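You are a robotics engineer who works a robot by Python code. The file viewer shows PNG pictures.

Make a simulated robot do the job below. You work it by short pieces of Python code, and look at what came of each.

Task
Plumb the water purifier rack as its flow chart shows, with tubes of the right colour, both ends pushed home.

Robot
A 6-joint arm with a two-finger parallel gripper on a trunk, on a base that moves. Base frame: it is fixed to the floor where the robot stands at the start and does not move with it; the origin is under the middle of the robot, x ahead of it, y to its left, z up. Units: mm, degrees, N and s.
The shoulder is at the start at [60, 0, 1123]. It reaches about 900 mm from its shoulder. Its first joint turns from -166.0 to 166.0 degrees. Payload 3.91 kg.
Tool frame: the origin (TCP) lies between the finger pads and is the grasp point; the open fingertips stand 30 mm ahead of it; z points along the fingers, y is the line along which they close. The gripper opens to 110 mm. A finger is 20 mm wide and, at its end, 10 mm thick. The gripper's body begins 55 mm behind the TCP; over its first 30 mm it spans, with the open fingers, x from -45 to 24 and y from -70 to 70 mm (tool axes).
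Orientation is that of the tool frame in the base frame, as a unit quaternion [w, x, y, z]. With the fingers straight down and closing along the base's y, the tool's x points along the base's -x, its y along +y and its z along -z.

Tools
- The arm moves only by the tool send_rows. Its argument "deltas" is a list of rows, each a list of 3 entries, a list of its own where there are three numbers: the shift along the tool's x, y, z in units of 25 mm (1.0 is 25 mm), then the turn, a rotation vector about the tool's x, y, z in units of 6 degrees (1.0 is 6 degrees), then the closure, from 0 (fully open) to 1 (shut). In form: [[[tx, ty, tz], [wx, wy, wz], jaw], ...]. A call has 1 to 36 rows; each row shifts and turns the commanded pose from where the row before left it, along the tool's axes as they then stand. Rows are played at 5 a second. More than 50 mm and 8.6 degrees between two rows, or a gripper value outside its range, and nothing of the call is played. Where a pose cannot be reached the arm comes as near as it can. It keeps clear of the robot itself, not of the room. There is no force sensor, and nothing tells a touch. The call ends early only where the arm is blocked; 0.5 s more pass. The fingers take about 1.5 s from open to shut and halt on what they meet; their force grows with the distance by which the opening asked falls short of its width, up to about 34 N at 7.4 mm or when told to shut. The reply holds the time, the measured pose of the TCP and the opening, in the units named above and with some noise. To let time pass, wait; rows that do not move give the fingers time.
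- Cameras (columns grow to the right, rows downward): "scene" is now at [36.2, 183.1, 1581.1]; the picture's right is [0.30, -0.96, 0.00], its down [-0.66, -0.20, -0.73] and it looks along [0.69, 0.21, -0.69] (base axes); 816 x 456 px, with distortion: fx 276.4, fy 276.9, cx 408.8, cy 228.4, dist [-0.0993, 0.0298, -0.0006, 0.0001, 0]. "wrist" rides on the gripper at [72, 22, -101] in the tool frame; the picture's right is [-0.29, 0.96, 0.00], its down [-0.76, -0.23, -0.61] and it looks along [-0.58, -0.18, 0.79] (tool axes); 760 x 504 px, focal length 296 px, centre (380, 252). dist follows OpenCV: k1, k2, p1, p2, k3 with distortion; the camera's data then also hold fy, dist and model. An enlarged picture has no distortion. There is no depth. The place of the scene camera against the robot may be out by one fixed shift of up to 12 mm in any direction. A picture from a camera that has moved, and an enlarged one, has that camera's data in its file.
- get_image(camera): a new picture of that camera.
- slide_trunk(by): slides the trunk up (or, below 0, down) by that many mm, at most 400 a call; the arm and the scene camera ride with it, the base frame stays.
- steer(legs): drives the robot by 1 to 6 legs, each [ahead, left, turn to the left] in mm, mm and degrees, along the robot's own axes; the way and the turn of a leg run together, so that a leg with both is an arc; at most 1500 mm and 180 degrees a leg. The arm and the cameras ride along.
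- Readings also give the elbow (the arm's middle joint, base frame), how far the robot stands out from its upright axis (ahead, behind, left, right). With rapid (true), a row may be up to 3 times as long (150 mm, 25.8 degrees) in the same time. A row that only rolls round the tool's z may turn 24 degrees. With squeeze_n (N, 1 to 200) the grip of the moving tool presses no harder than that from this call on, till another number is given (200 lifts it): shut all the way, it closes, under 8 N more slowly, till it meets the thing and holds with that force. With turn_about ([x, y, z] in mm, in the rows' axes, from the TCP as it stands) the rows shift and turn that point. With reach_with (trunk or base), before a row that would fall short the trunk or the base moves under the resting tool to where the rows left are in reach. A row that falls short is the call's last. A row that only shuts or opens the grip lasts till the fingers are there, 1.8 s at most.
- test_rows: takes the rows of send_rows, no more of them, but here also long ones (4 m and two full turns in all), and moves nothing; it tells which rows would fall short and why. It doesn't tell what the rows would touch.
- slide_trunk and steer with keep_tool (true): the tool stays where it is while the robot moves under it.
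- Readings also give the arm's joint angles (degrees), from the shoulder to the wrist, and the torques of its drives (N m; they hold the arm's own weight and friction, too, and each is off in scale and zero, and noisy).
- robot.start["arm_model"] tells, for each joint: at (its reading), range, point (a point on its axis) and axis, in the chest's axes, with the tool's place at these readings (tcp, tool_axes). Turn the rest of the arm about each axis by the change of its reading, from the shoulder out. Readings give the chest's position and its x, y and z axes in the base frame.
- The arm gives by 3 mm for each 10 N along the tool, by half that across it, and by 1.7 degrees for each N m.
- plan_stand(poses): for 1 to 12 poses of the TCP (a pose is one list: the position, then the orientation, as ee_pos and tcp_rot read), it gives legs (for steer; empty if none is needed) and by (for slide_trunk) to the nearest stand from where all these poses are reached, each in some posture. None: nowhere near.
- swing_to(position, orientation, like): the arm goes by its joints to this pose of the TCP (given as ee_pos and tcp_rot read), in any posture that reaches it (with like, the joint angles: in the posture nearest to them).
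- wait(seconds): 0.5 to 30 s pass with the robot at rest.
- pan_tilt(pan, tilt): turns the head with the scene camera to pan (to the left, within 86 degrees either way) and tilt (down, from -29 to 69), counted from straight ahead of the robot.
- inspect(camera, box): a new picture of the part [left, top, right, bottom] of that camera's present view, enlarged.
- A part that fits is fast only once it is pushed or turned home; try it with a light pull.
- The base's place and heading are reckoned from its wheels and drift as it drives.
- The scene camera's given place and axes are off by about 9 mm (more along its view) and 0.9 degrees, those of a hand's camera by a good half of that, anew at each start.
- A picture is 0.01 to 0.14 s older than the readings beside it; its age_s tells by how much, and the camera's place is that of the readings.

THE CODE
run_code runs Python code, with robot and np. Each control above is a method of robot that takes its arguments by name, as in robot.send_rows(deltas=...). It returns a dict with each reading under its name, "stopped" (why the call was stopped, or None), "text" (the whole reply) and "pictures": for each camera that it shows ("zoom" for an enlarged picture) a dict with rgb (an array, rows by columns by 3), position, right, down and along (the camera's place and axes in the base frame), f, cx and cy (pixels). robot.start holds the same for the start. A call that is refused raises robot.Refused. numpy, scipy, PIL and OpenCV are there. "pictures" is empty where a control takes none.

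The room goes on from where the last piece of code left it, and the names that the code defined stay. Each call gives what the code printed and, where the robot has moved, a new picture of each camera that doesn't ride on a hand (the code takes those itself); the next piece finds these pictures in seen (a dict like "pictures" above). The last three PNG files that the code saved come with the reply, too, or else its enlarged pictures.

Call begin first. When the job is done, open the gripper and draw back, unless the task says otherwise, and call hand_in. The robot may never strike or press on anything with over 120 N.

Request:
begin()

```text
The code runs in /workdir/runs/start0.
time_s: 0.0
ee_pos: [344.8, -88.5, 1329.5]
tcp_rot: [0.001, -0.001, 1.0, -0.001]
gripper_width: 110.2
joint angles: [17.3, -0.9, 0.0, 77.6, 0.0, 103.3, -17.4]
joint torques: [0.49, -6.02, 0.28, -6.99, -0.02, -0.07, -0.01]
elbow: [24.0, 12.2, 1485.3]
trunk travel left (down, up): [-563.0, 27.0]
robot x, y, heading: [-5.3, 1.1, 0.0]
stands out: [393.0, 296.0, 296.0, 296.0]
chest position: [1.2, 0.1, 1122.6]
chest axes: [[1.0, 0.0, -0.0001], [0.0, 1.0, -0.0003], [0.0001, 0.0003, 1.0]]
head pan, tilt: [17.2, 43.4]
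at 0 s; pictures: scene
```

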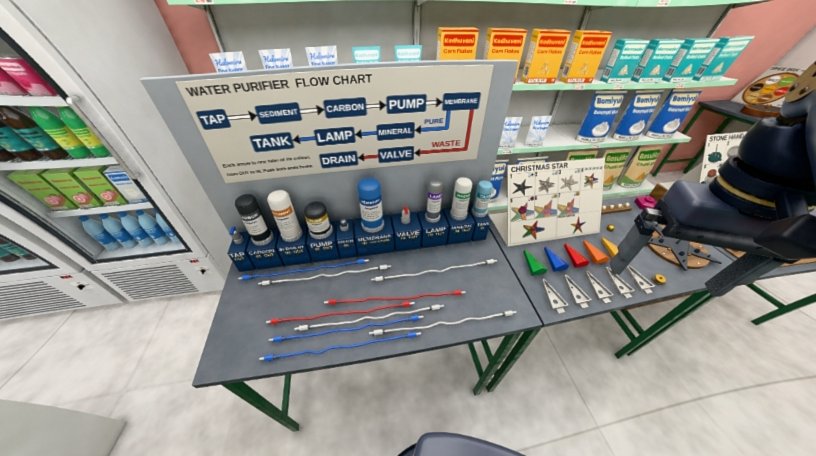

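```python
import json
print({k:v for k,v in robot.start.items() if k not in('pictures','text')})
from PIL import Image
def save(p,name):
    Image.fromarray(p['rgb']).save(name)
for nm,b in [('a',[170,55,510,190]),('b',[215,165,505,285]),('c',[220,245,530,375])]:
    r=robot.inspect(camera='scene',box=b)
    p=r['pictures']['zoom']
    print({k:v for k,v in p.items() if k!='rgb'},p['rgb'].shape)
    save(p,nm+'.png')
```

```text
{'stopped': None, 'time_s': 0.0, 'ee_pos': [344.8, -88.5, 1329.5], 'tcp_rot': [0.001, -0.001, 1.0, -0.001], 'gripper_width': 110.2, 'joint angles': [17.3, -0.9, 0.0, 77.6, 0.0, 103.3, -17.4], 'joint torques': [0.49, -6.02, 0.28, -6.99, -0.02, -0.07, -0.01], 'elbow': [24.0, 12.2, 1485.3], 'trunk travel left (down, up)': [-563.0, 27.0], 'robot x, y, heading': [-5.3, 1.1, 0.0], 'stands out': [393.0, 296.0, 296.0, 296.0], 'chest position': [1.2, 0.1, 1122.6], 'chest axes': [[1.0, 0.0, -0.0001], [0.0, 1.0, -0.0003], [0.0001, 0.0003, 1.0]], 'head pan, tilt': [17.2, 43.4], 'arm_model': {'at': [17.29, -0.94, 0.0, 77.56, -0.04, 103.31, -17.44], 'range': [[-164.0, 164.0], [-84.0, 118.0], [0.0, 0.0], [2.0, 152.0], [-164.0, 164.0], [-115.0, 115.0], [-172.0, 172.0]], 'point': [[59.9, -0.3, -165.5], [59.9, -0.4, 0.2], [58.2, 0.1, 109.4], [25.5, 10.2, 363.6], [132.0, -23.0, 359.3], [344.2, -89.1, 412.2], [344.3, -89.1, 342.2]], 'axis': [[0.0001, 0.0003, -1.0], [0.2973, 0.9548, 0.0004], [0.0, 0.0, 0.0], [0.2973, 0.9548, 0.0004], [0.9288, -0.2893, 0.2314], [0.2974, 0.9547, -0.0002], [0.0011, -0.0006, -1.0]], 'slides': [False, False, False, False, False, False, False], 'tcp': [344.4, -89.2, 207.2], 'tool_axes': [[-1.0, -0.0025, -0.0011], [-0.0025, 1.0, -0.0006], [0.0011, -0.0006, -1.0]]}}
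{'position': array([  36.2,  183.1, 1581.1]), 'right': array([ 2.963e-01, -9.551e-01,  3.000e-04]), 'down': array([-0.6564, -0.2038, -0.7263]), 'along': array([ 0.6938,  0.215 , -0.6874]), 'f': 617.2, 'cx': 578.9, 'cy': 478.9, 'age_s': 0.025} (453, 816, 3)
{'position': array([  36.2,  183.1, 1581.1]), 'right': array([ 2.963e-01, -9.551e-01,  3.000e-04]), 'down': array([-0.6564, -0.2038, -0.7263]), 'along': array([ 0.6938,  0.215 , -0.6874]), 'f': 748.0, 'cx': 551.3, 'cy': 235.5, 'age_s': 0.025} (453, 816, 3)
{'position': array([  36.2,  183.1, 1581.1]), 'right': array([ 2.963e-01, -9.551e-01,  3.000e-04]), 'down': array([-0.6564, -0.2038, -0.7263]), 'along': array([ 0.6938,  0.215 , -0.6874]), 'f': 686.6, 'cx': 501.0, 'cy': 11.3, 'age_s': 0.025} (453, 816, 3)
at 0 s; pictures: a.png, b.png, c.png
```

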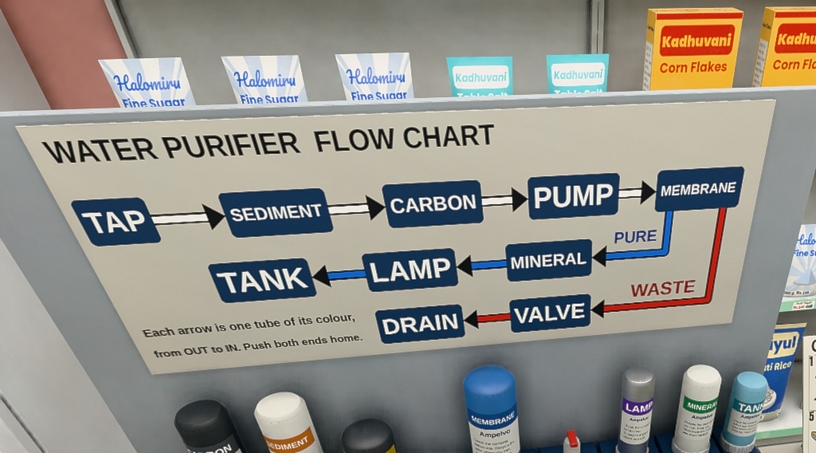

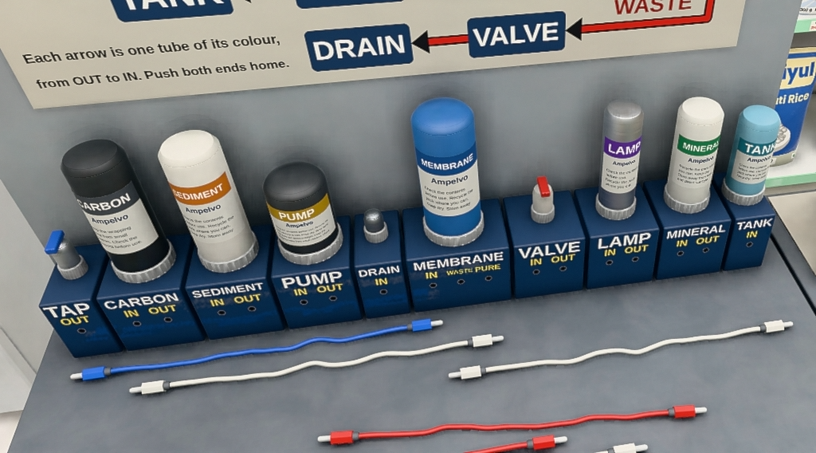

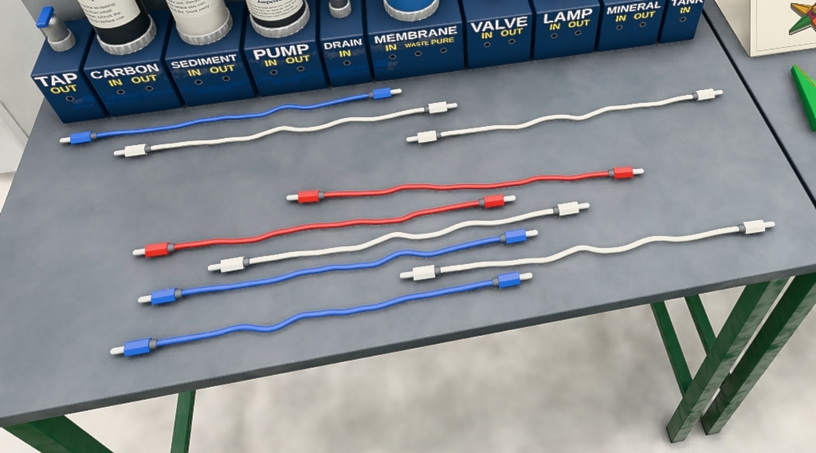

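```python
r=robot.get_image(camera='wrist'); p=r['pictures']['wrist']; print({k:v for k,v in p.items() if k!='rgb'}); save(p,'a.png')
r=robot.get_image(camera='scene'); p=r['pictures']['scene']; print({k:v for k,v in p.items() if k!='rgb'}); S0=p
for nm,b in [('b',[220,205,356,281]),('c',[350,190,496,266])]:
    r=robot.inspect(camera='scene',box=b)
    p=r['pictures']['zoom']
    print({k:v for k,v in p.items() if k!='rgb'},p['rgb'].shape)
    save(p,nm+'.png')
```

```text
{'position': array([ 274.3,  -66.8, 1429. ]), 'right': array([ 2.873e-01,  9.578e-01, -9.000e-04]), 'down': array([ 0.7601, -0.2275,  0.6087]), 'along': array([ 0.5829, -0.1756, -0.7934]), 'f': 295.9, 'cx': 380.0, 'cy': 252.0, 'age_s': 0.016}
{'position': array([  36.2,  183.1, 1581.1]), 'right': array([ 2.963e-01, -9.551e-01,  3.000e-04]), 'down': array([-0.6564, -0.2038, -0.7263]), 'along': array([ 0.6938,  0.215 , -0.6874]), 'f': 276.4, 'cx': 408.8, 'cy': 228.4, 'fy': 276.9, 'dist': array([-0.0993,  0.0298, -0.0006,  0.0001,  0.    ]), 'model': 'radial', 'age_s': 0.025}
{'position': array([  36.2,  183.1, 1581.1]), 'right': array([ 2.963e-01, -9.551e-01,  3.000e-04]), 'down': array([-0.6564, -0.2038, -0.7263]), 'along': array([ 0.6938,  0.215 , -0.6874]), 'f': 1556.1, 'cx': 1114.2, 'cy': 139.6, 'age_s': 0.025} (453, 816, 3)
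{'position': array([  36.2,  183.1, 1581.1]), 'right': array([ 2.963e-01, -9.551e-01,  3.000e-04]), 'down': array([-0.6564, -0.2038, -0.7263]), 'along': array([ 0.6938,  0.215 , -0.6874]), 'f': 1530.0, 'cx': 327.3, 'cy': 228.4, 'age_s': 0.025} (453, 816, 3)
at 0 s; pictures: a.png, b.png, c.png
```

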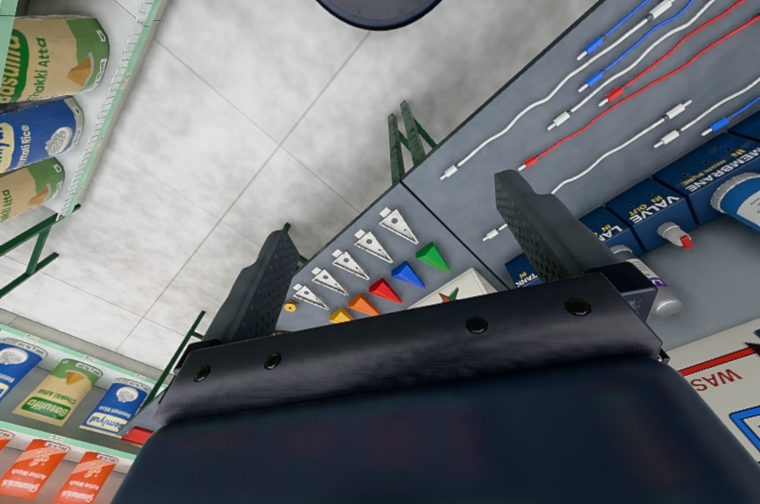

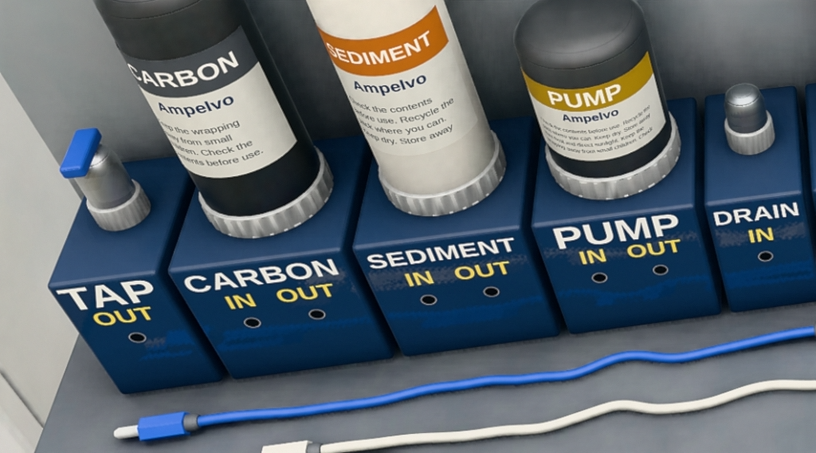

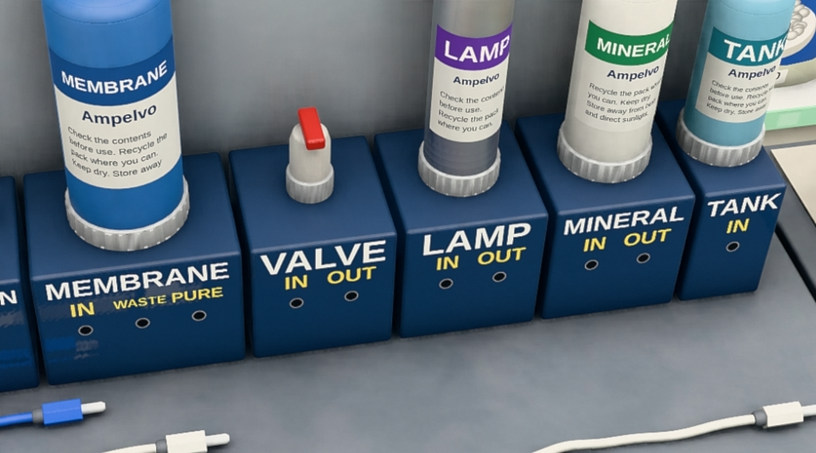

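```python
import cv2
from scipy.spatial.transform import Rotation as Rot
np.set_printoptions(precision=2,suppress=True,linewidth=160)
def camR(p): return np.array([p['right'],p['down'],p['along']],float).T
def ray(p,u,v):
    if 'dist' in p and p.get('dist') is not None:
        K=np.array([[p['f'],0,p['cx']],[0,p.get('fy',p['f']),p['cy']],[0,0,1]])
        xy=cv2.undistortPointsIter(np.array([[[u,v]]],float),K,np.array(p['dist'],float),None,None,(3,50,1e-9))[0,0]
    else: xy=np.array([(u-p['cx'])/p['f'],(v-p['cy'])/p['f']])
    d=camR(p)@np.array([xy[0],xy[1],1.]); return np.array(p['position'],float),d/np.linalg.norm(d)
def proj(p,X):
    X=np.atleast_2d(X); c=(X-p['position'])@camR(p)
    if 'dist' in p and p.get('dist') is not None:
        K=np.array([[p['f'],0,p['cx']],[0,p.get('fy',p['f']),p['cy']],[0,0,1]])
        return cv2.projectPoints(c,np.zeros(3),np.zeros(3),K,np.array(p['dist'],float))[0][:,0]
    return np.stack([p['f']*c[:,0]/c[:,2]+p['cx'],p['f']*c[:,1]/c[:,2]+p['cy']],1)
def tri(rs):
    A=np.zeros((3,3));b=np.zeros(3)
    for o,d in rs:
        M=np.eye(3)-np.outer(d,d);A+=M;b+=M@o
    X=np.linalg.solve(A,b)
    return X,[float(np.linalg.norm(np.cross(X-o,d))) for o,d in rs]
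def onz(p,u,v,z):
    o,d=ray(p,u,v);return o+d*(z-o[2])/d[2]
W0=robot.get_image(camera='wrist')['pictures']['wrist']
for s,w in [((516,312.5),(440,179)),((498,260.5),(483,240)),((466,292),(519,168)),((423,334),(577,59))]:
    print(tri([ray(S0,*s),ray(W0,*w)]))
```

```text
(array([585.81, -17.74, 766.02]), [7.218371011678507, 7.218371011678479])
(array([774.01,  60.74, 791.62]), [6.588819977105562, 6.588819977105576])
(array([602.29, 155.4 , 786.86]), [5.335581019234633, 5.335581019234677])
(array([417.63, 257.73, 785.78]), [7.869890400321123, 7.8698904003209895])
at 0 s; pictures: none, as the robot has not moved
```

```python
def ortho(p,z,x0,x1,y0,y1,s=1.0,grid=100):
    # image: up=+x, right=-y
    xs=np.arange(x1,x0,-1/s); ys=np.arange(y1,y0,-1/s)
    X,Y=np.meshgrid(xs,ys,indexing='ij')
    P=np.stack([X.ravel(),Y.ravel(),np.full(X.size,z)],1)
    uv=proj(p,P).reshape(X.shape+(2,)).astype(np.float32)
    im=cv2.remap(p['rgb'],uv[...,0],uv[...,1],cv2.INTER_CUBIC)
    if grid:
        for x in np.arange(np.ceil(x0/grid)*grid,x1,grid):
            r_=int((x1-x)*s); cv2.line(im,(0,r_),(12,r_),(255,255,0),1); cv2.putText(im,str(int(x)),(14,r_+4),0,0.4,(255,255,0),1)
        for y in np.arange(np.ceil(y0/grid)*grid,y1,grid):
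            c_=int((y1-y)*s); cv2.line(im,(c_,0),(c_,12),(255,255,0),1); cv2.putText(im,str(int(y)),(c_-12,24),0,0.4,(255,255,0),1)
    return im
Image.fromarray(ortho(S0,780,200,1000,-200,1000,0.9)).save('a.png')
for uv in [(192,386),(543,324),(240,271),(487,238)]: print(onz(S0,*uv,780))
```

```text
[ 63.67 817.65 780.  ]
[ 550.54 -102.65  780.  ]
[435.55 968.74 780.  ]
[885.18 110.58 780.  ]
at 0 s; pictures: a.png
```

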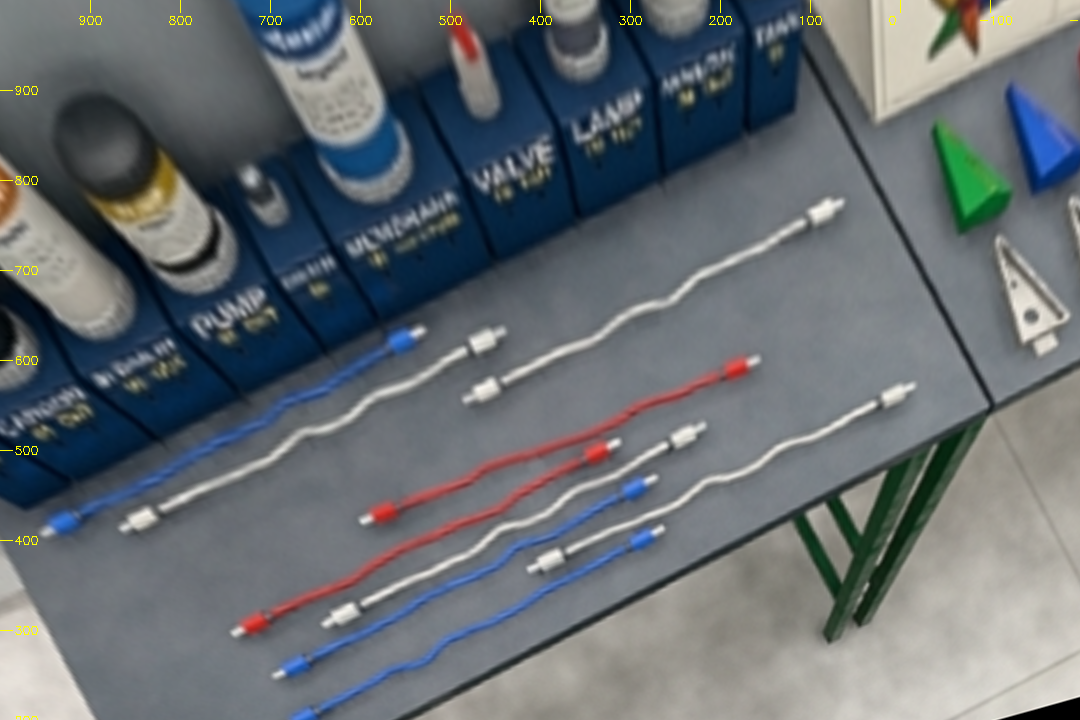

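```python
r=robot.pan_tilt(pan=75,tilt=60); print(r['text']); save(robot.get_image(camera='scene')['pictures']['scene'],'a.png')
r=robot.pan_tilt(pan=-35,tilt=30); save(robot.get_image(camera='scene')['pictures']['scene'],'b.png')
```

```text
time_s: 1.7
ee_pos: [344.8, -88.5, 1329.5]
tcp_rot: [0.001, -0.001, 1.0, -0.001]
gripper_width: 110.2
joint angles: [17.3, -0.9, 0.0, 77.6, 0.0, 103.3, -17.4]
joint torques: [0.59, -6.05, 0.4, -6.99, -0.01, -0.06, -0.02]
elbow: [24.0, 12.2, 1485.3]
trunk travel left (down, up): [-563.0, 27.0]
robot x, y, heading: [-5.3, 1.1, 0.0]
stands out: [393.0, 296.0, 296.0, 296.0]
chest position: [1.2, 0.1, 1122.6]
chest axes: [[1.0, 0.0, -0.0001], [0.0, 1.0, -0.0004], [0.0001, 0.0004, 1.0]]
head pan, tilt: [74.9, 60.0]
at 4 s; pictures: scene, a.png, b.png
```

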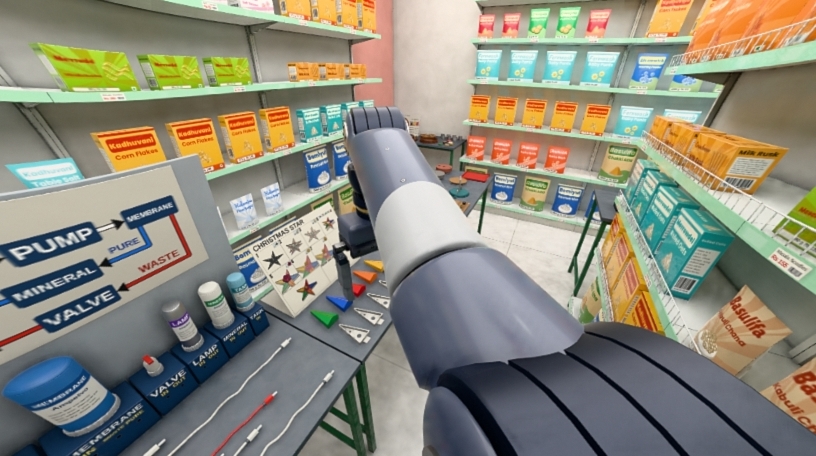

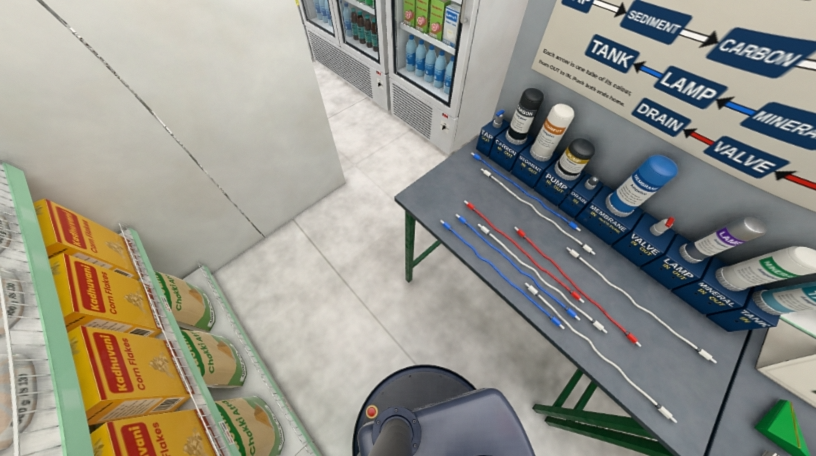

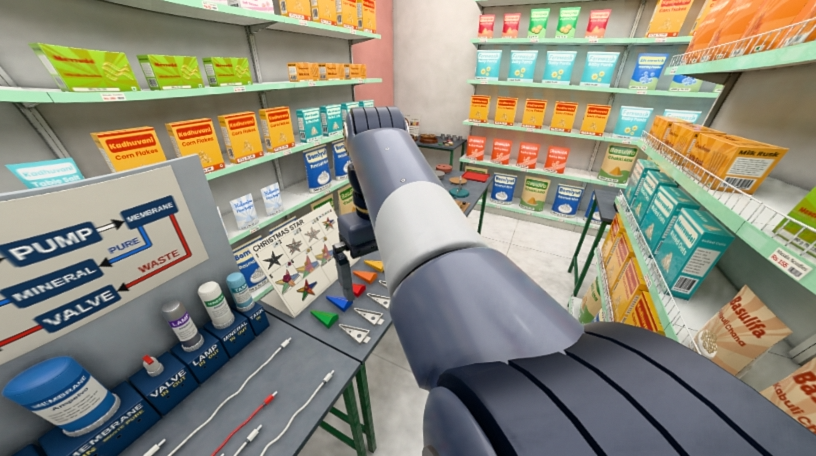

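```python
robot.pan_tilt(pan=0,tilt=50)
r=robot.steer(legs=[[0,0,27.6],[90,150,0]]); print(r['text'])
```

```text
time_s: 8.5
ee_pos: [350.6, 262.2, 1329.6]
tcp_rot: [-0.001, -0.245, 0.97, -0.001]
gripper_width: 110.2
joint angles: [17.2, -1.0, 0.0, 77.6, -0.1, 103.3, -17.4]
joint torques: [0.48, -6.3, 0.33, -7.03, 0.03, -0.09, -0.02]
elbow: [22.1, 200.0, 1484.4]
trunk travel left (down, up): [-563.0, 27.0]
robot x, y, heading: [4.8, 177.7, 28.3]
stands out: [393.0, 296.0, 296.0, 296.0]
chest position: [5.4, 178.0, 1123.3]
chest axes: [[0.881, 0.4731, -0.0001], [-0.4731, 0.881, -0.0004], [-0.0001, 0.0004, 1.0]]
head pan, tilt: [0.0, 50.0]
at 8 s; pictures: scene
```

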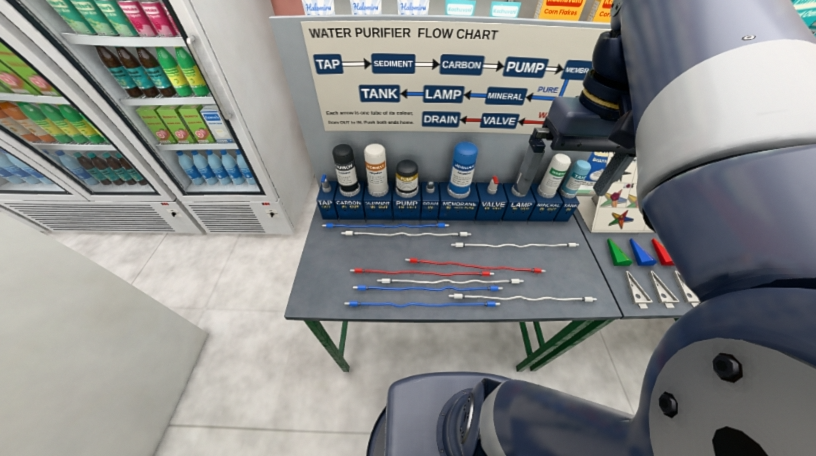

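```python
def q2R(q): return Rot.from_quat([q[1],q[2],q[3],q[0]]).as_matrix()
def R2q(R):
    q=Rot.from_matrix(R).as_quat(); return [float(q[3]),float(q[0]),float(q[1]),float(q[2])]
HD=27.6
def Rz(a): return Rot.from_euler('z',a,degrees=True).as_matrix()
def F2B(p): return Rz(HD)@np.array(p,float)
def B2F(p): return np.array(p,float)@Rz(HD)
def toolR(yaw,tilt):
    a=np.radians(HD+yaw);t=np.radians(tilt)
    f=np.array([np.cos(a),np.sin(a),0]);l=np.array([-np.sin(a),np.cos(a),0]);up=np.array([0,0,1.])
    z=f*np.sin(t)-up*np.cos(t);return np.array([np.cross(l,z),l,z]).T
class St: pass
st=St(); st.jaw=0.0
def upd(r):
    st.r=r; st.p=np.array(r['ee_pos'],float); st.R=q2R(r['tcp_rot']); return r
def sync():
    st.cp=st.p.copy(); st.cR=st.R.copy()
upd(r); sync()
def mkrows(p0,R0,p1,R1,jaw,step=30,astep=7):
    w=Rot.from_matrix(R0.T@R1).as_rotvec()
    n=int(max(1,np.ceil(np.linalg.norm(p1-p0)/step),np.ceil(np.degrees(np.linalg.norm(w))/astep)))
    rows=[];R=R0.copy();dR=Rot.from_rotvec(w/n).as_matrix()
    for i in range(n):
        rows.append([(R.T@((p1-p0)/n)/25).tolist(),(np.degrees(w/n)/6).tolist(),float(jaw)]);R=R@dR
    return rows
def rep():
    r=st.r
    e=B2F(st.p-st.cp); ea=np.degrees(Rot.from_matrix(st.R@st.cR.T).as_rotvec())
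    print('t',r['time_s'],'F',B2F(st.p),'err',e,'aerr',B2F(ea),'w',r['gripper_width'],'j',r['joint angles'],'stop',r['stopped'])
def go(p,R=None,jaw=None,step=30,astep=7,quiet=False,**kw):
    p=np.array(p,float); R=st.cR if R is None else R
    if jaw is not None: st.jaw=jaw
    rows=mkrows(st.cp,st.cR,p,R,st.jaw,step,astep)
    for i in range(0,len(rows),36):
        r=upd(robot.send_rows(deltas=rows[i:i+36],**kw))
        if r['stopped']:
            print('STOPPED',r['text']); sync(); raise RuntimeError('stopped')
    st.cp=p.copy();st.cR=R.copy()
    if not quiet: rep()
    return r
def test(p,R):
    rows=mkrows(st.cp,st.cR,np.array(p,float),R,st.jaw,48,8.4)
    return robot.test_rows(deltas=rows)
def wrist():
    r=robot.get_image(camera='wrist');p=r['pictures']['wrist']
    if 'ee_pos' in r: p['ee']=np.array(r['ee_pos'],float);p['eR']=q2R(r['tcp_rot'])
    return p
def scene(): return robot.get_image(camera='scene')['pictures']['scene']
def zoom(cam,box):
    r=robot.inspect(camera=cam,box=[int(round(b)) for b in box]);p=r['pictures']['zoom']
    if 'ee_pos' in r: p['ee']=np.array(r['ee_pos'],float);p['eR']=q2R(r['tcp_rot'])
    return p
def savew(p,name): Image.fromarray(p['rgb'][::-1,::-1]).save(name)
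print(B2F(st.p),B2F(r['chest position']))
print(test(F2B([620,200,1050]),toolR(0,35))['text'])
print(robot.get_image(camera='wrist').keys())
```

```text
[ 432.18   69.93 1329.6 ] [  87.25  155.24 1123.3 ]
every row is in reach
dict_keys(['stopped', 'text', 'taken', 'pictures'])
at 8 s; pictures: scene
```

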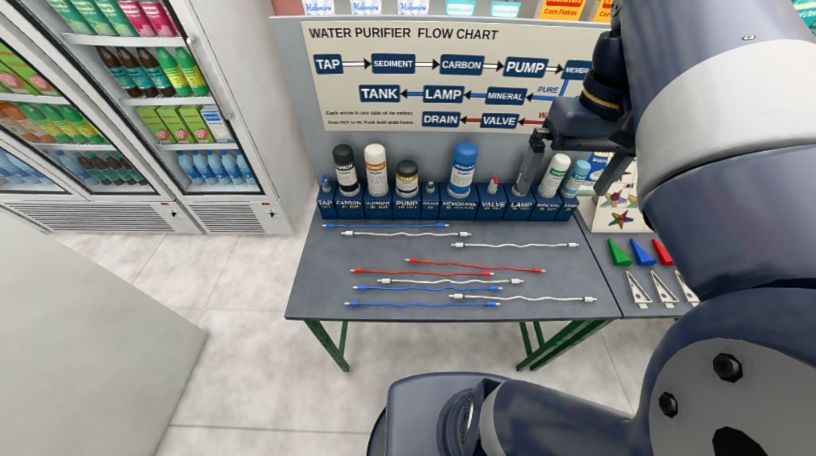

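```python
r=go(F2B([620,200,1020]),toolR(0,35)); print(r['text'])
g=robot.get_image(camera='wrist'); print(g['text'],g['taken'])
W1=g['pictures']['wrist']; savew(W1,'a.png')
save(zoom('scene',[340,120,600,300]),'b.png')
```

```text
t 12.2 F [ 621.35  199.31 1020.3 ] err [ 1.35 -0.69  0.3 ] aerr [-0.18  0.15  0.01] w 110.2 j [-6.4, 29.2, 0.0, 107.7, -26.3, 9.4, 31.7] stop None
time_s: 12.2
ee_pos: [458.3, 464.5, 1020.3]
tcp_rot: [0.291, -0.228, 0.926, 0.07]
gripper_width: 110.2
joint angles: [-6.4, 29.2, 0.0, 107.7, -26.3, 9.4, 31.7]
joint torques: [0.55, -13.93, 0.34, -4.59, -0.01, -0.69, -0.04]
elbow: [181.6, 291.1, 1453.7]
joints allow a turn about the tool's z of: [140.0, -210.0]
trunk travel left (down, up): [-563.0, 27.0]
robot x, y, heading: [4.8, 177.7, 28.3]
stands out: [561.0, 296.0, 296.0, 296.0]
chest position: [5.8, 178.4, 1123.3]
chest axes: [[0.881, 0.4731, -0.0006], [-0.4731, 0.881, -0.0005], [0.0003, 0.0007, 1.0]]
head pan, tilt: [0.0, 50.0]
taken
at 12 s; pictures: scene, a.png, b.png
```

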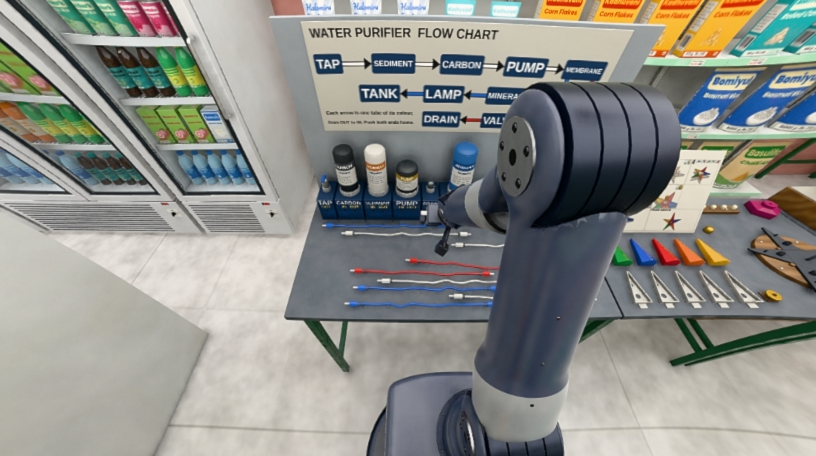

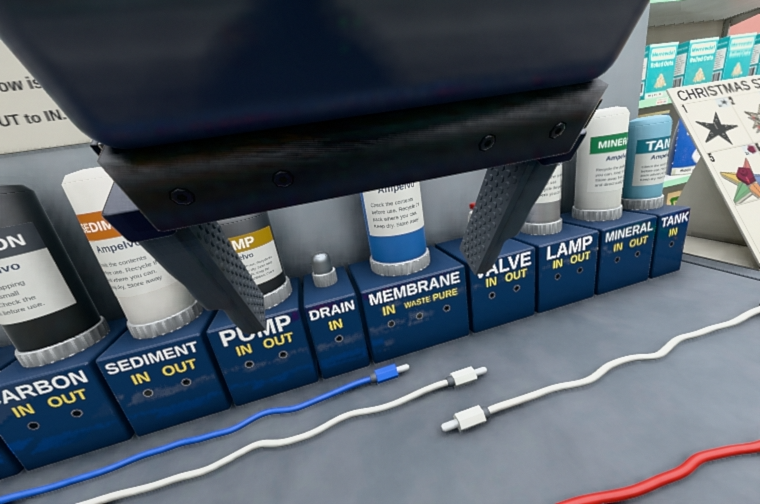

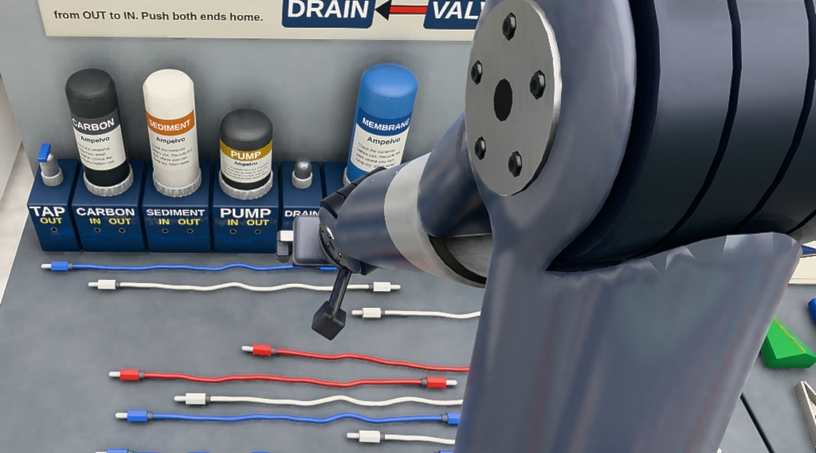

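```python
AM=robot.start['arm_model']
from scipy.optimize import least_squares
def fk_chest(j):
    p=np.array(AM['tcp']);R=np.array(AM['tool_axes']).T
    for i in range(6,-1,-1):
        a=np.array(AM['axis'][i])
        if np.linalg.norm(a)<.5: continue
        Q=Rot.from_rotvec(a/np.linalg.norm(a)*np.radians(j[i]-AM['at'][i])).as_matrix();c=np.array(AM['point'][i])
        p=c+Q@(p-c);R=Q@R
    return p,R
def chest(r=None):
    r=r or st.r
    return np.array(r['chest position'],float),np.array(r['chest axes'],float).T
def fk(j,ch=None):
    c,C=ch or chest(); p,R=fk_chest(j); return c+C@p,C@R
IDX=[0,1,3,4,5,6]
def ik(p,R,j0=None,ch=None):
    j0=np.array(st.r['joint angles'] if j0 is None else j0,float)
    def f(x):
        j=np.zeros(7);j[IDX]=x;pp,RR=fk(j,ch)
        return np.r_[pp-p,200*Rot.from_matrix(RR.T@R).as_rotvec()]
    lo=np.array([AM['range'][i][0] for i in IDX]);hi=np.array([AM['range'][i][1] for i in IDX])
    s=least_squares(f,np.clip(j0[IDX],lo+.1,hi-.1),bounds=(lo,hi));j=np.zeros(7);j[IDX]=s.x
    return j,np.linalg.norm(s.fun)
print(fk(st.r['joint angles'])[0],st.p)
c,C=chest()
for dz in [-200,-300]:
    ch=(c+[0,0,dz],C); print('dz',dz)
    for nm,p,R in [('ins',[805,v,865],toolR(0,35)) for v in (-280,-100,150,400,620)]+[('L',[u,v,808],toolR(90,35)) for u,v in((790,640),(480,520),(680,150),(500,180))]+[('R',[u,v,808],toolR(-90,35)) for u,v in((790,220),(480,50),(700,-270),(500,-270))]:
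        j,e=ik(F2B(p),R,[0,30,0,90,0,50,0],ch);print(nm,p,j.round(0),round(e,1))
```

```text
[ 458.2   464.28 1021.53] [ 458.3  464.5 1020.3]
dz -200
ins [805, -280, 865] [ 40.  80.   0.   2.  22.  70. -41.] 2.5
ins [805, -100, 865] [ 26.  55.   0.  51.  21.  44. -37.] 0.0
ins [805, 150, 865] [ 1. 47.  0. 67.  1. 31. -1.] 0.0
ins [805, 400, 865] [-24.  55.   0.  52. -20.  43.  36.] 0.0
ins [805, 620, 865] [-40.  81.   0.   2. -23.  68.  43.] 15.5
L [790, 640, 808] [-29.  85.   0.   2.  31.  70. -63.] 30.4
L [480, 520, 808] [-36.  37.   0.  97.  53.  35. -95.] 0.0
L [680, 150, 808] [  14.   52.    0.   68.   36.   73. -118.] 0.0
L [500, 180, 808] [  15.   32.    0.  107.   41.   59. -132.] 0.0
R [790, 220, 808] [-15.  73.   0.  25. -34.  92. 108.] 0.0
R [480, 50, 808] [ -1.  28.   0. 113. -47.  51. 127.] 0.0
R [700, -270, 808] [ 30.  66.   0.  41. -35.  60.  75.] 0.0
R [500, -270, 808] [ 42.  43.   0.  86. -47.  36.  84.] 0.0
dz -300
ins [805, -280, 865] [ 39.  72.   0.   2.  22.  74. -38.] 18.3
ins [805, -100, 865] [ 26.  51.   0.  42.  17.  56. -31.] 0.0
ins [805, 150, 865] [ 1. 41.  0. 59.  0. 45. -1.] 0.0
ins [805, 400, 865] [-24.  50.   0.  43. -17.  55.  30.] 0.0
ins [805, 620, 865] [-40.  73.   0.   2. -22.  72.  40.] 30.7
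L [790, 640, 808] [-29.  78.   0.   2.  30.  74. -59.] 39.7
L [480, 520, 808] [-36.  26.   0.  93.  40.  46. -78.] 0.0
L [680, 150, 808] [  14.   45.    0.   63.   34.   83. -110.] 0.0
L [500, 180, 808] [  15.   19.    0.  102.   36.   72. -120.] 0.0
R [790, 220, 808] [-15.  69.   0.  16. -34. 103. 100.] 0.0
R [480, 50, 808] [ -1.  15.   0. 108. -39.  65. 112.] 0.0
R [700, -270, 808] [ 30.  60.   0.  35. -32.  70.  68.] 0.0
R [500, -270, 808] [ 42.  33.   0.  81. -36.  47.  70.] 0.0
at 12 s; pictures: none, as the robot has not moved
```

```python
import time
r=upd(robot.slide_trunk(by=-200,keep_tool=True)); print(r['text'])
r=upd(robot.steer(legs=[[45,0,0]],keep_tool=True)); print(r['text']); sync()
t=time.time(); W=wrist(); print(time.time()-t)
t=time.time(); z1=zoom('wrist',[290,150,416,234]); print(time.time()-t); savew(z1,'a.png'); print({k:v for k,v in z1.items() if k!='rgb'},z1['rgb'].shape)
z2=zoom('wrist',[230,60,356,144]); savew(z2,'b.png')
```

```text
time_s: 15.6
ee_pos: [457.6, 464.7, 1020.8]
tcp_rot: [0.292, -0.229, 0.926, 0.071]
gripper_width: 110.2
joint angles: [-6.5, 10.4, 0.0, 91.5, -6.1, 43.5, 10.2]
joint torques: [0.31, -9.63, 0.39, -7.16, -0.14, -0.77, 0.03]
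elbow: [86.8, 227.8, 1290.2]
trunk travel left (down, up): [-363.0, 227.0]
robot x, y, heading: [4.8, 177.7, 28.3]
stands out: [561.0, 296.0, 296.0, 296.0]
chest position: [5.4, 178.4, 925.6]
chest axes: [[0.881, 0.4731, -0.0004], [-0.4731, 0.881, -0.0005], [0.0001, 0.0006, 1.0]]
head pan, tilt: [0.0, 50.0]
time_s: 17.4
ee_pos: [457.1, 464.6, 1020.4]
tcp_rot: [0.291, -0.23, 0.926, 0.07]
gripper_width: 110.2
joint angles: [-7.4, 3.5, 0.0, 98.9, -6.9, 43.2, 11.5]
joint torques: [0.13, -7.5, 0.21, -7.64, -0.17, -0.74, 0.05]
elbow: [93.4, 222.7, 1291.2]
trunk travel left (down, up): [-366.0, 224.0]
robot x, y, heading: [42.5, 201.3, 28.3]
stands out: [515.0, 296.0, 296.0, 296.0]
chest position: [45.4, 199.3, 926.3]
chest axes: [[0.8807, 0.4737, -0.0002], [-0.4737, 0.8807, -0.0005], [0.0, 0.0006, 1.0]]
head pan, tilt: [0.0, 50.0]
1.4598548412322998
1.6940116882324219
{'position': array([ 345.2,  430.1, 1063.2]), 'right': array([-0.23,  0.96,  0.16]), 'down': array([ 0.35, -0.07,  0.93]), 'along': array([ 0.91,  0.28, -0.32]), 'f': 1775.3, 'cx': 542.0, 'cy': 612.0, 'age_s': 0.025} (504, 760, 3)
at 17 s; pictures: scene, a.png, b.png
```

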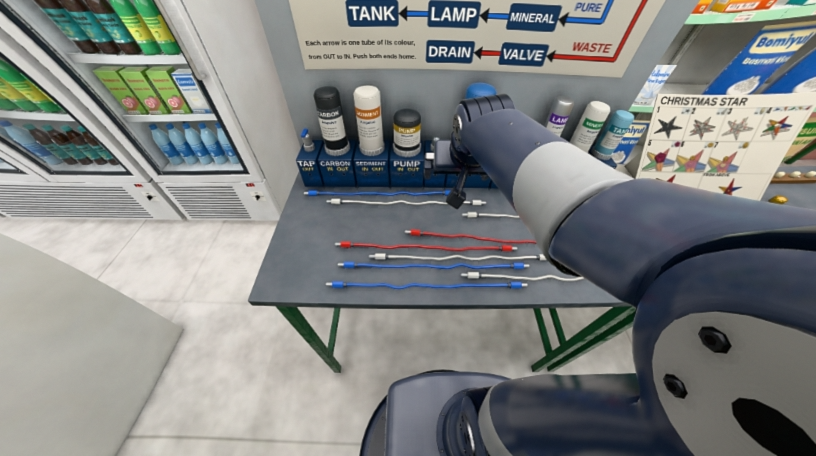

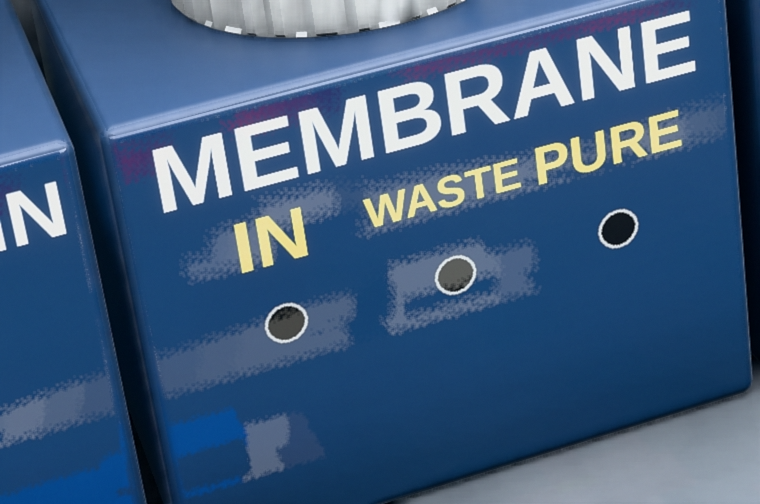

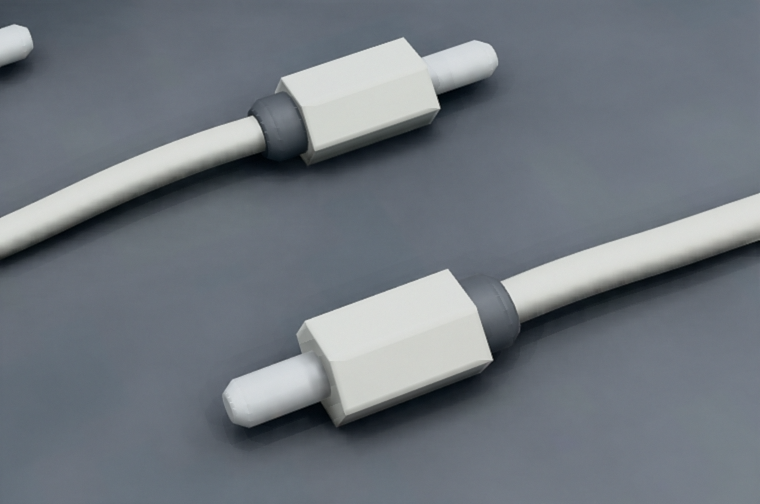

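```python
def face(p,u,v0,v1,z0,z1,s=1.0):
    vs=v1-np.arange(int((v1-v0)*s))/s; zs=z1-np.arange(int((z1-z0)*s))/s
    Z,V=np.meshgrid(zs,vs,indexing='ij')
    P=np.stack([np.full(V.size,u),V.ravel(),Z.ravel()],1)@Rz(HD).T
    uv=proj(p,P).reshape(V.shape+(2,)).astype(np.float32)
    return cv2.remap(p['rgb'],uv[...,0],uv[...,1],cv2.INTER_CUBIC)
def onu(p,x,y,u):
    o,d=ray(p,x,y);o=B2F(o);d=B2F(d);return o+d*(u-o[0])/d[0]
for xy in [(286,323),(456,274),(618,228)]: print(onu(z1,759-xy[0],503-xy[1],835))
Wa=wrist()
go(F2B([680,60,930]),toolR(0,35)); Wb=wrist(); savew(Wb,'a.png')
Image.fromarray(np.vstack([face(Wa,835,-350,700,760,920,1.2),face(Wb,835,-350,700,760,920,1.2)])).save('b.png')
```

```text
[835.   160.36 850.75]
[835.   120.83 850.97]
[835.    81.84 851.02]
t 19.6 F [678.75  61.76 930.8 ] err [-1.25  1.76  0.8 ] aerr [-0.24  0.17  0.22] w 110.2 j [15.1, 20.0, 0.0, 96.9, 16.3, 30.0, -26.4] stop None
at 20 s; pictures: scene, a.png, b.png
```

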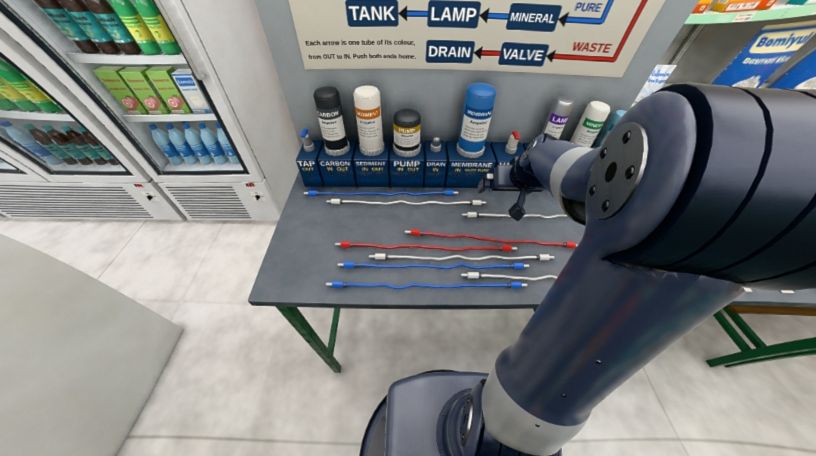

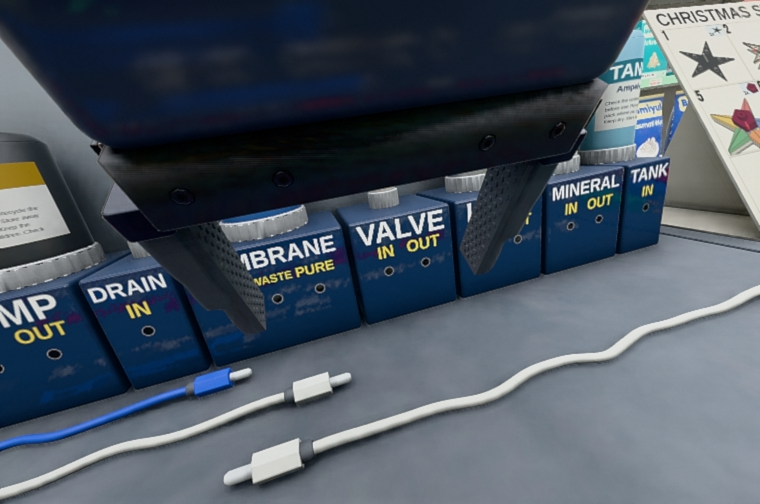

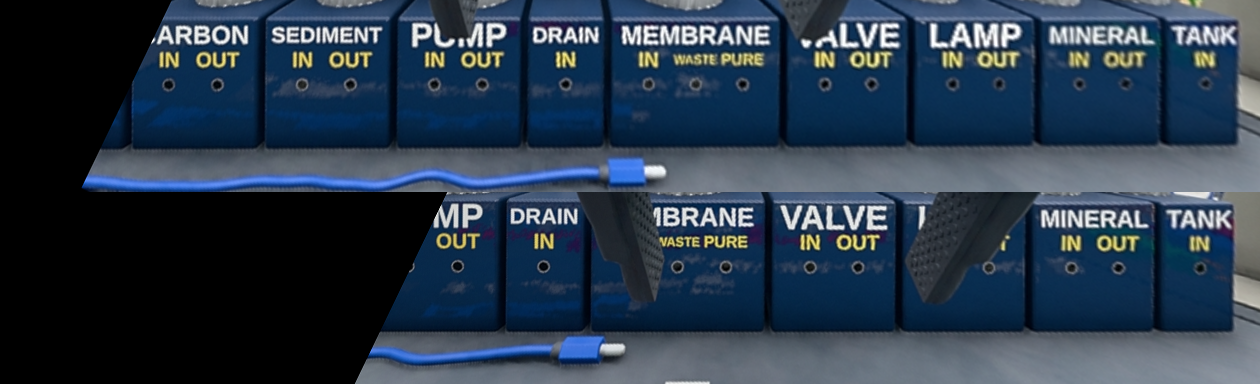

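```python
def fpt(c,r_,u=835,v1=700,z1_=920,s=1.2): return F2B([u,v1-c/s,z1_-r_/s])
def rayto(p,X):
    o=np.array(p['position'],float);d=X-o;return o,d/np.linalg.norm(d)
for a,b in [((482,84),(457,74)),((565,84),(543,74.5)),((695,84),(677,75)),((742,84),(726,75)),((824,84),(810,75)),((871,84),(857,75)),((1079,84),(1071,76)),((1205,84),(1200,76))]:
    X,e=tri([rayto(Wa,fpt(*a)),rayto(Wb,fpt(*b))]);print(B2F(X),np.round(e,1))
```

```text
[801.63 290.37 872.04] [0.4 0.4]
[803.   228.28 871.12] [0.4 0.4]
[804.53 130.02 870.11] [0.4 0.4]
[805.85  93.88 869.41] [0.5 0.5]
[806.16  31.35 869.24] [0.6 0.6]
[804.49  -3.11 870.13] [0.4 0.4]
[ 806.4  -163.12  868.7 ] [0.4 0.4]
[ 804.93 -256.94  869.48] [0.4 0.4]
at 20 s; pictures: none, as the robot has not moved
```

```python
names=['TAP_O','CARB_I','CARB_O','SED_I','SED_O','PUMP_I','PUMP_O','DRAIN_I','MEM_I','MEM_W','MEM_P','VAL_I','VAL_O','LAMP_I','LAMP_O','MIN_I','MIN_O','TANK_I']
cols=[None,168,217,302,350,434,482,565,648,695,742,824,871,952,999,1079,1126,1205]
PORT={}
for n,c_ in zip(names,cols):
    if c_ is None: continue
    o,d=rayto(Wa,fpt(c_,84));o=B2F(o);d=B2F(d);PORT[n]=o+d*(870.3-o[2])/d[2]
PORT['TAP_O']=PORT['CARB_I']+[0,62,0]
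for n in names: print(n,PORT[n])
def ringT(s,r=3.7,w=0.45,R=6):
    n=int(R*s);yy,xx=np.mgrid[-n:n+1,-n:n+1]/s;rr=np.hypot(xx,yy)
    return (np.exp(-((rr-r)/w)**2/2)-0.25*(rr<r-w)).astype(np.float32)
def findring(p,X,win=10,s=6,r=3.7,dbg=None):
    h=win+6
    uv=proj(p,F2B(X))[0];H,Wd=p['rgb'].shape[:2]
    if (F2B(X)-p['position'])@p['along']<20 or not(8<uv[0]<Wd-8 and 8<uv[1]<H-8): return None
    im=face(p,X[0],X[1]-h,X[1]+h,X[2]-h,X[2]+h,s)
    g=im.min(2).astype(np.float32)
    mmpp=np.linalg.norm(F2B(X)-p['position'])/p['f']
    T=ringT(s,r,max(0.35,0.6*mmpp))
    m=cv2.matchTemplate(g,T,cv2.TM_CCOEFF_NORMED)
    i,j=np.unravel_index(m.argmax(),m.shape);sc=m[i,j]
    if dbg is not None: dbg.append(im)
    if not(0<i<m.shape[0]-1 and 0<j<m.shape[1]-1): return None
    di=(m[i-1,j]-m[i+1,j])/(2*(m[i-1,j]-2*sc+m[i+1,j]));dj=(m[i,j-1]-m[i,j+1])/(2*(m[i,j-1]-2*sc+m[i,j+1]))
    n=T.shape[0]//2
    Y=np.array([X[0],X[1]+h-(j+dj+n)/s,X[2]+h-(i+di+n)/s])
    return Y,float(sc)
for rr in [3.4,3.7,4.0,4.3,4.6]:
    print(rr,[np.round(findring(z1,PORT[n],r=rr)[1],2) for n in ['MEM_I','MEM_W','MEM_P']])
print([findring(z1,PORT[n],r=4) for n in ['MEM_I','MEM_W','MEM_P']])
for n in names:
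    print(n,findring(Wa,PORT[n],r=4),findring(Wb,PORT[n],r=4))
```

```text
TAP_O [803.6  589.74 870.3 ]
CARB_I [803.6  527.74 870.3 ]
CARB_O [803.6 490.8 870.3]
SED_I [803.6  426.71 870.3 ]
SED_O [803.6  390.52 870.3 ]
PUMP_I [803.6  327.18 870.3 ]
PUMP_O [803.6  290.99 870.3 ]
DRAIN_I [803.6  228.41 870.3 ]
MEM_I [803.6  165.83 870.3 ]
MEM_W [803.6  130.39 870.3 ]
MEM_P [803.6   94.95 870.3 ]
VAL_I [803.6   33.13 870.3 ]
VAL_O [803.6   -2.31 870.3 ]
LAMP_I [803.6  -63.38 870.3 ]
LAMP_O [803.6  -98.82 870.3 ]
MIN_I [ 803.6  -159.14  870.3 ]
MIN_O [ 803.6  -194.58  870.3 ]
TANK_I [ 803.6  -254.14  870.3 ]
3.4 [np.float64(0.36), np.float64(0.34), np.float64(0.4)]
3.7 [np.float64(0.63), np.float64(0.59), np.float64(0.76)]
4.0 [np.float64(0.83), np.float64(0.77), np.float64(0.95)]
4.3 [np.float64(0.59), np.float64(0.5), np.float64(0.65)]
4.6 [np.float64(0.28), np.float64(0.36), np.float64(0.28)]
[(array([803.6 , 166.08, 871.06]), 0.8311735391616821), (array([803.6 , 130.53, 871.12]), 0.7713912129402161), (array([803.6 ,  95.09, 871.18]), 0.9508103132247925)]
TAP_O None None
CARB_I (array([803.6 , 527.59, 869.98]), 0.9606093168258667) None
CARB_O (array([803.6 , 490.88, 869.99]), 0.9482579231262207) None
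SED_I (array([803.6, 427. , 870. ]), 0.9105251431465149) None
SED_O (array([803.6 , 390.59, 870.09]), 0.9208734631538391) None
PUMP_I (array([803.6 , 327.26, 870.11]), 0.9087098240852356) None
PUMP_O (array([803.6 , 291.11, 870.2 ]), 0.906229555606842) (array([803.6 , 291.66, 871.76]), 0.9578701853752136)
DRAIN_I (array([803.6 , 228.19, 870.32]), 0.8936519026756287) (array([803.6 , 228.32, 871.5 ]), 0.9552273750305176)
MEM_I (array([803.6 , 165.63, 870.48]), 0.8443593382835388) (array([803.6 , 164.86, 861.84]), 0.26091864705085754)
MEM_W (array([803.6 , 130.13, 870.49]), 0.8682816028594971) (array([803.6 , 129.63, 871.28]), 0.8890853524208069)
MEM_P (array([803.6 ,  94.78, 870.37]), 0.8917527198791504) (array([803.6 ,  93.94, 871.19]), 0.8711404204368591)
VAL_I (array([803.6 ,  32.75, 870.4 ]), 0.8831457495689392) (array([803.6 ,  31.84, 870.96]), 0.8730433583259583)
VAL_O (array([803.6 ,  -2.44, 870.57]), 0.9034432768821716) (array([803.6 ,  -3.37, 870.9 ]), 0.8770771622657776)
LAMP_I (array([803.6 , -63.62, 870.54]), 0.906293511390686) (array([803.6 , -60.52, 868.98]), 0.31830883026123047)
LAMP_O (array([803.6 , -98.62, 870.72]), 0.8568499684333801) (array([803.6 , -99.88, 870.66]), 0.8230276107788086)
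MIN_I (array([ 803.6 , -159.33,  870.64]), 0.8358402848243713) (array([ 803.6 , -160.69,  870.54]), 0.8751906156539917)
MIN_O (array([ 803.6 , -193.99,  870.84]), 0.8771209120750427) (array([ 803.6 , -195.33,  870.43]), 0.8842099905014038)
TANK_I (array([ 803.6 , -254.31,  870.97]), 0.8819498419761658) (array([ 803.6 , -255.6 ,  870.22]), 0.8564040064811707)
at 20 s; pictures: none, as the robot has not moved
```

```python
CAL=[]
def calview():
    r=upd(robot.wait(seconds=0.5))
    p=wrist();p['ee']=st.p.copy();p['eR']=st.R.copy();p['cp']=st.cp.copy();p['cR']=st.cR.copy();p['j']=r['joint angles']
    CAL.append(p);return p
poses=[([690,60,930],0,35),([690,60,930],-35,35),([690,100,930],35,30),([680,150,940],0,15),([700,200,950],0,55),([680,250,940],-45,25),([680,300,930],40,40),([700,330,920],0,35),([600,330,980],-20,25),([600,100,980],20,45),([700,-80,920],0,35),([680,-50,940],-30,20),([720,160,910],0,35)]
for p,y,t in poses:
    j,e=ik(F2B(p),toolR(y,t),[0,30,0,90,0,50,0]);print(j.round(0),round(e,1))
for p,y,t in poses:
    go(F2B(p),toolR(y,t));calview()
```

```text
[ 15.  21.   0.  95.  16.  30. -26.] 0.0
[  5.  23.   0.  93. -30.  37.  51.] 0.0
[ 16.  26.   0.  87.  30.  51. -66.] 0.0
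[ 1. 25.  0. 83.  0. 57. -1.] 0.0
[ -7.  18.   0. 107. -82.   6.  87.] 0.0
[-19.  28.   0.  81. -26.  63.  75.] 0.0
[ -8.  22.   0.  96.  39.  32. -60.] 0.0
[-23.  27.   0.  89. -25.  34.  41.] 0.0
[-31.  16.   0.  90. -23.  60.  61.] 0.0
[ 22.   4.   0. 110.  48.  39. -72.] 0.0
[ 32.  31.   0.  83.  29.  38. -50.] 0.0
[22. 29.  0. 79. -3. 53. 10.] 0.0
[ 0. 26.  0. 93. -1. 26.  1.] 0.0
t 20.2 F [689.95  60.09 930.4 ] err [-0.05  0.09  0.4 ] aerr [-0.1   0.13  0.15] w 110.2 j [14.7, 21.4, 0.0, 95.1, 15.7, 30.4, -25.4] stop None
t 22.0 F [690.95  61.14 930.9 ] err [0.95 1.14 0.9 ] aerr [-0.38 -0.04 -0.03] w 110.2 j [4.5, 22.9, 0.0, 93.0, -30.0, 37.0, 51.1] stop None
t 25.1 F [691.63 101.07 930.1 ] err [1.63 1.07 0.1 ] aerr [ 0.09 -0.07 -0.11] w 110.2 j [16.1, 25.8, 0.0, 87.0, 29.8, 50.8, -65.9] stop None
t 27.4 F [680.75 152.35 940.4 ] err [0.75 2.35 0.4 ] aerr [-0.28 -0.56  0.04] w 110.2 j [1.2, 24.3, 0.0, 83.4, -0.1, 56.9, -0.5] stop None
t 30.2 F [700.31 197.98 949.9 ] err [ 0.31 -2.02 -0.1 ] aerr [-0.19  1.97 -0.03] w 110.2 j [-6.4, 17.5, 0.0, 105.4, -54.6, 7.1, 58.5] stop None
t 32.7 F [680.7  248.74 940.9 ] err [ 0.7  -1.26  0.9 ] aerr [-0.13  2.26 -0.01] w 110.2 j [-18.8, 28.6, 0.0, 78.9, -24.1, 65.2, 72.8] stop None
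t 36.1 F [678.08 296.83 930.6 ] err [-1.92 -3.17  0.6 ] aerr [0.02 1.85 0.01] w 110.2 j [-7.5, 22.4, 0.0, 95.1, 37.2, 34.5, -57.4] stop None
t 38.4 F [699.74 327.25 920.  ] err [-0.26 -2.75  0.  ] aerr [-0.39  1.58 -0.17] w 110.2 j [-22.9, 27.1, 0.0, 88.2, -22.6, 35.8, 38.6] stop None
t 40.3 F [602.17 328.61 983.6 ] err [ 2.17 -1.39  3.6 ] aerr [ 0.05  1.89 -0.12] w 110.2 j [-30.4, 16.0, 0.0, 88.3, -20.6, 62.8, 58.4] stop None
t 43.7 F [600.8   99.13 981.1 ] err [ 0.8  -0.87  1.1 ] aerr [-0.21  1.81 -0.25] w 110.2 j [21.7, 4.6, 0.0, 108.5, 44.0, 40.7, -68.2] stop None
t 46.7 F [697.57 -82.92 919.6 ] err [-2.43 -2.92 -0.4 ] aerr [-0.05  1.73  0.05] w 110.2 j [31.9, 31.2, 0.0, 82.2, 25.9, 40.3, -47.2] stop None
t 48.7 F [679.2  -51.99 941.2 ] err [-0.8  -1.99  1.2 ] aerr [-0.23  2.19 -0.38] w 110.2 j [22.2, 29.1, 0.0, 77.0, -4.8, 56.1, 10.7] stop None
t 51.6 F [718.12 156.06 910.1 ] err [-1.88 -3.94  0.1 ] aerr [ 0.07  2.22 -0.32] w 110.2 j [0.5, 25.8, 0.0, 92.1, -0.2, 29.2, 0.6] stop None
at 52 s; pictures: scene
```

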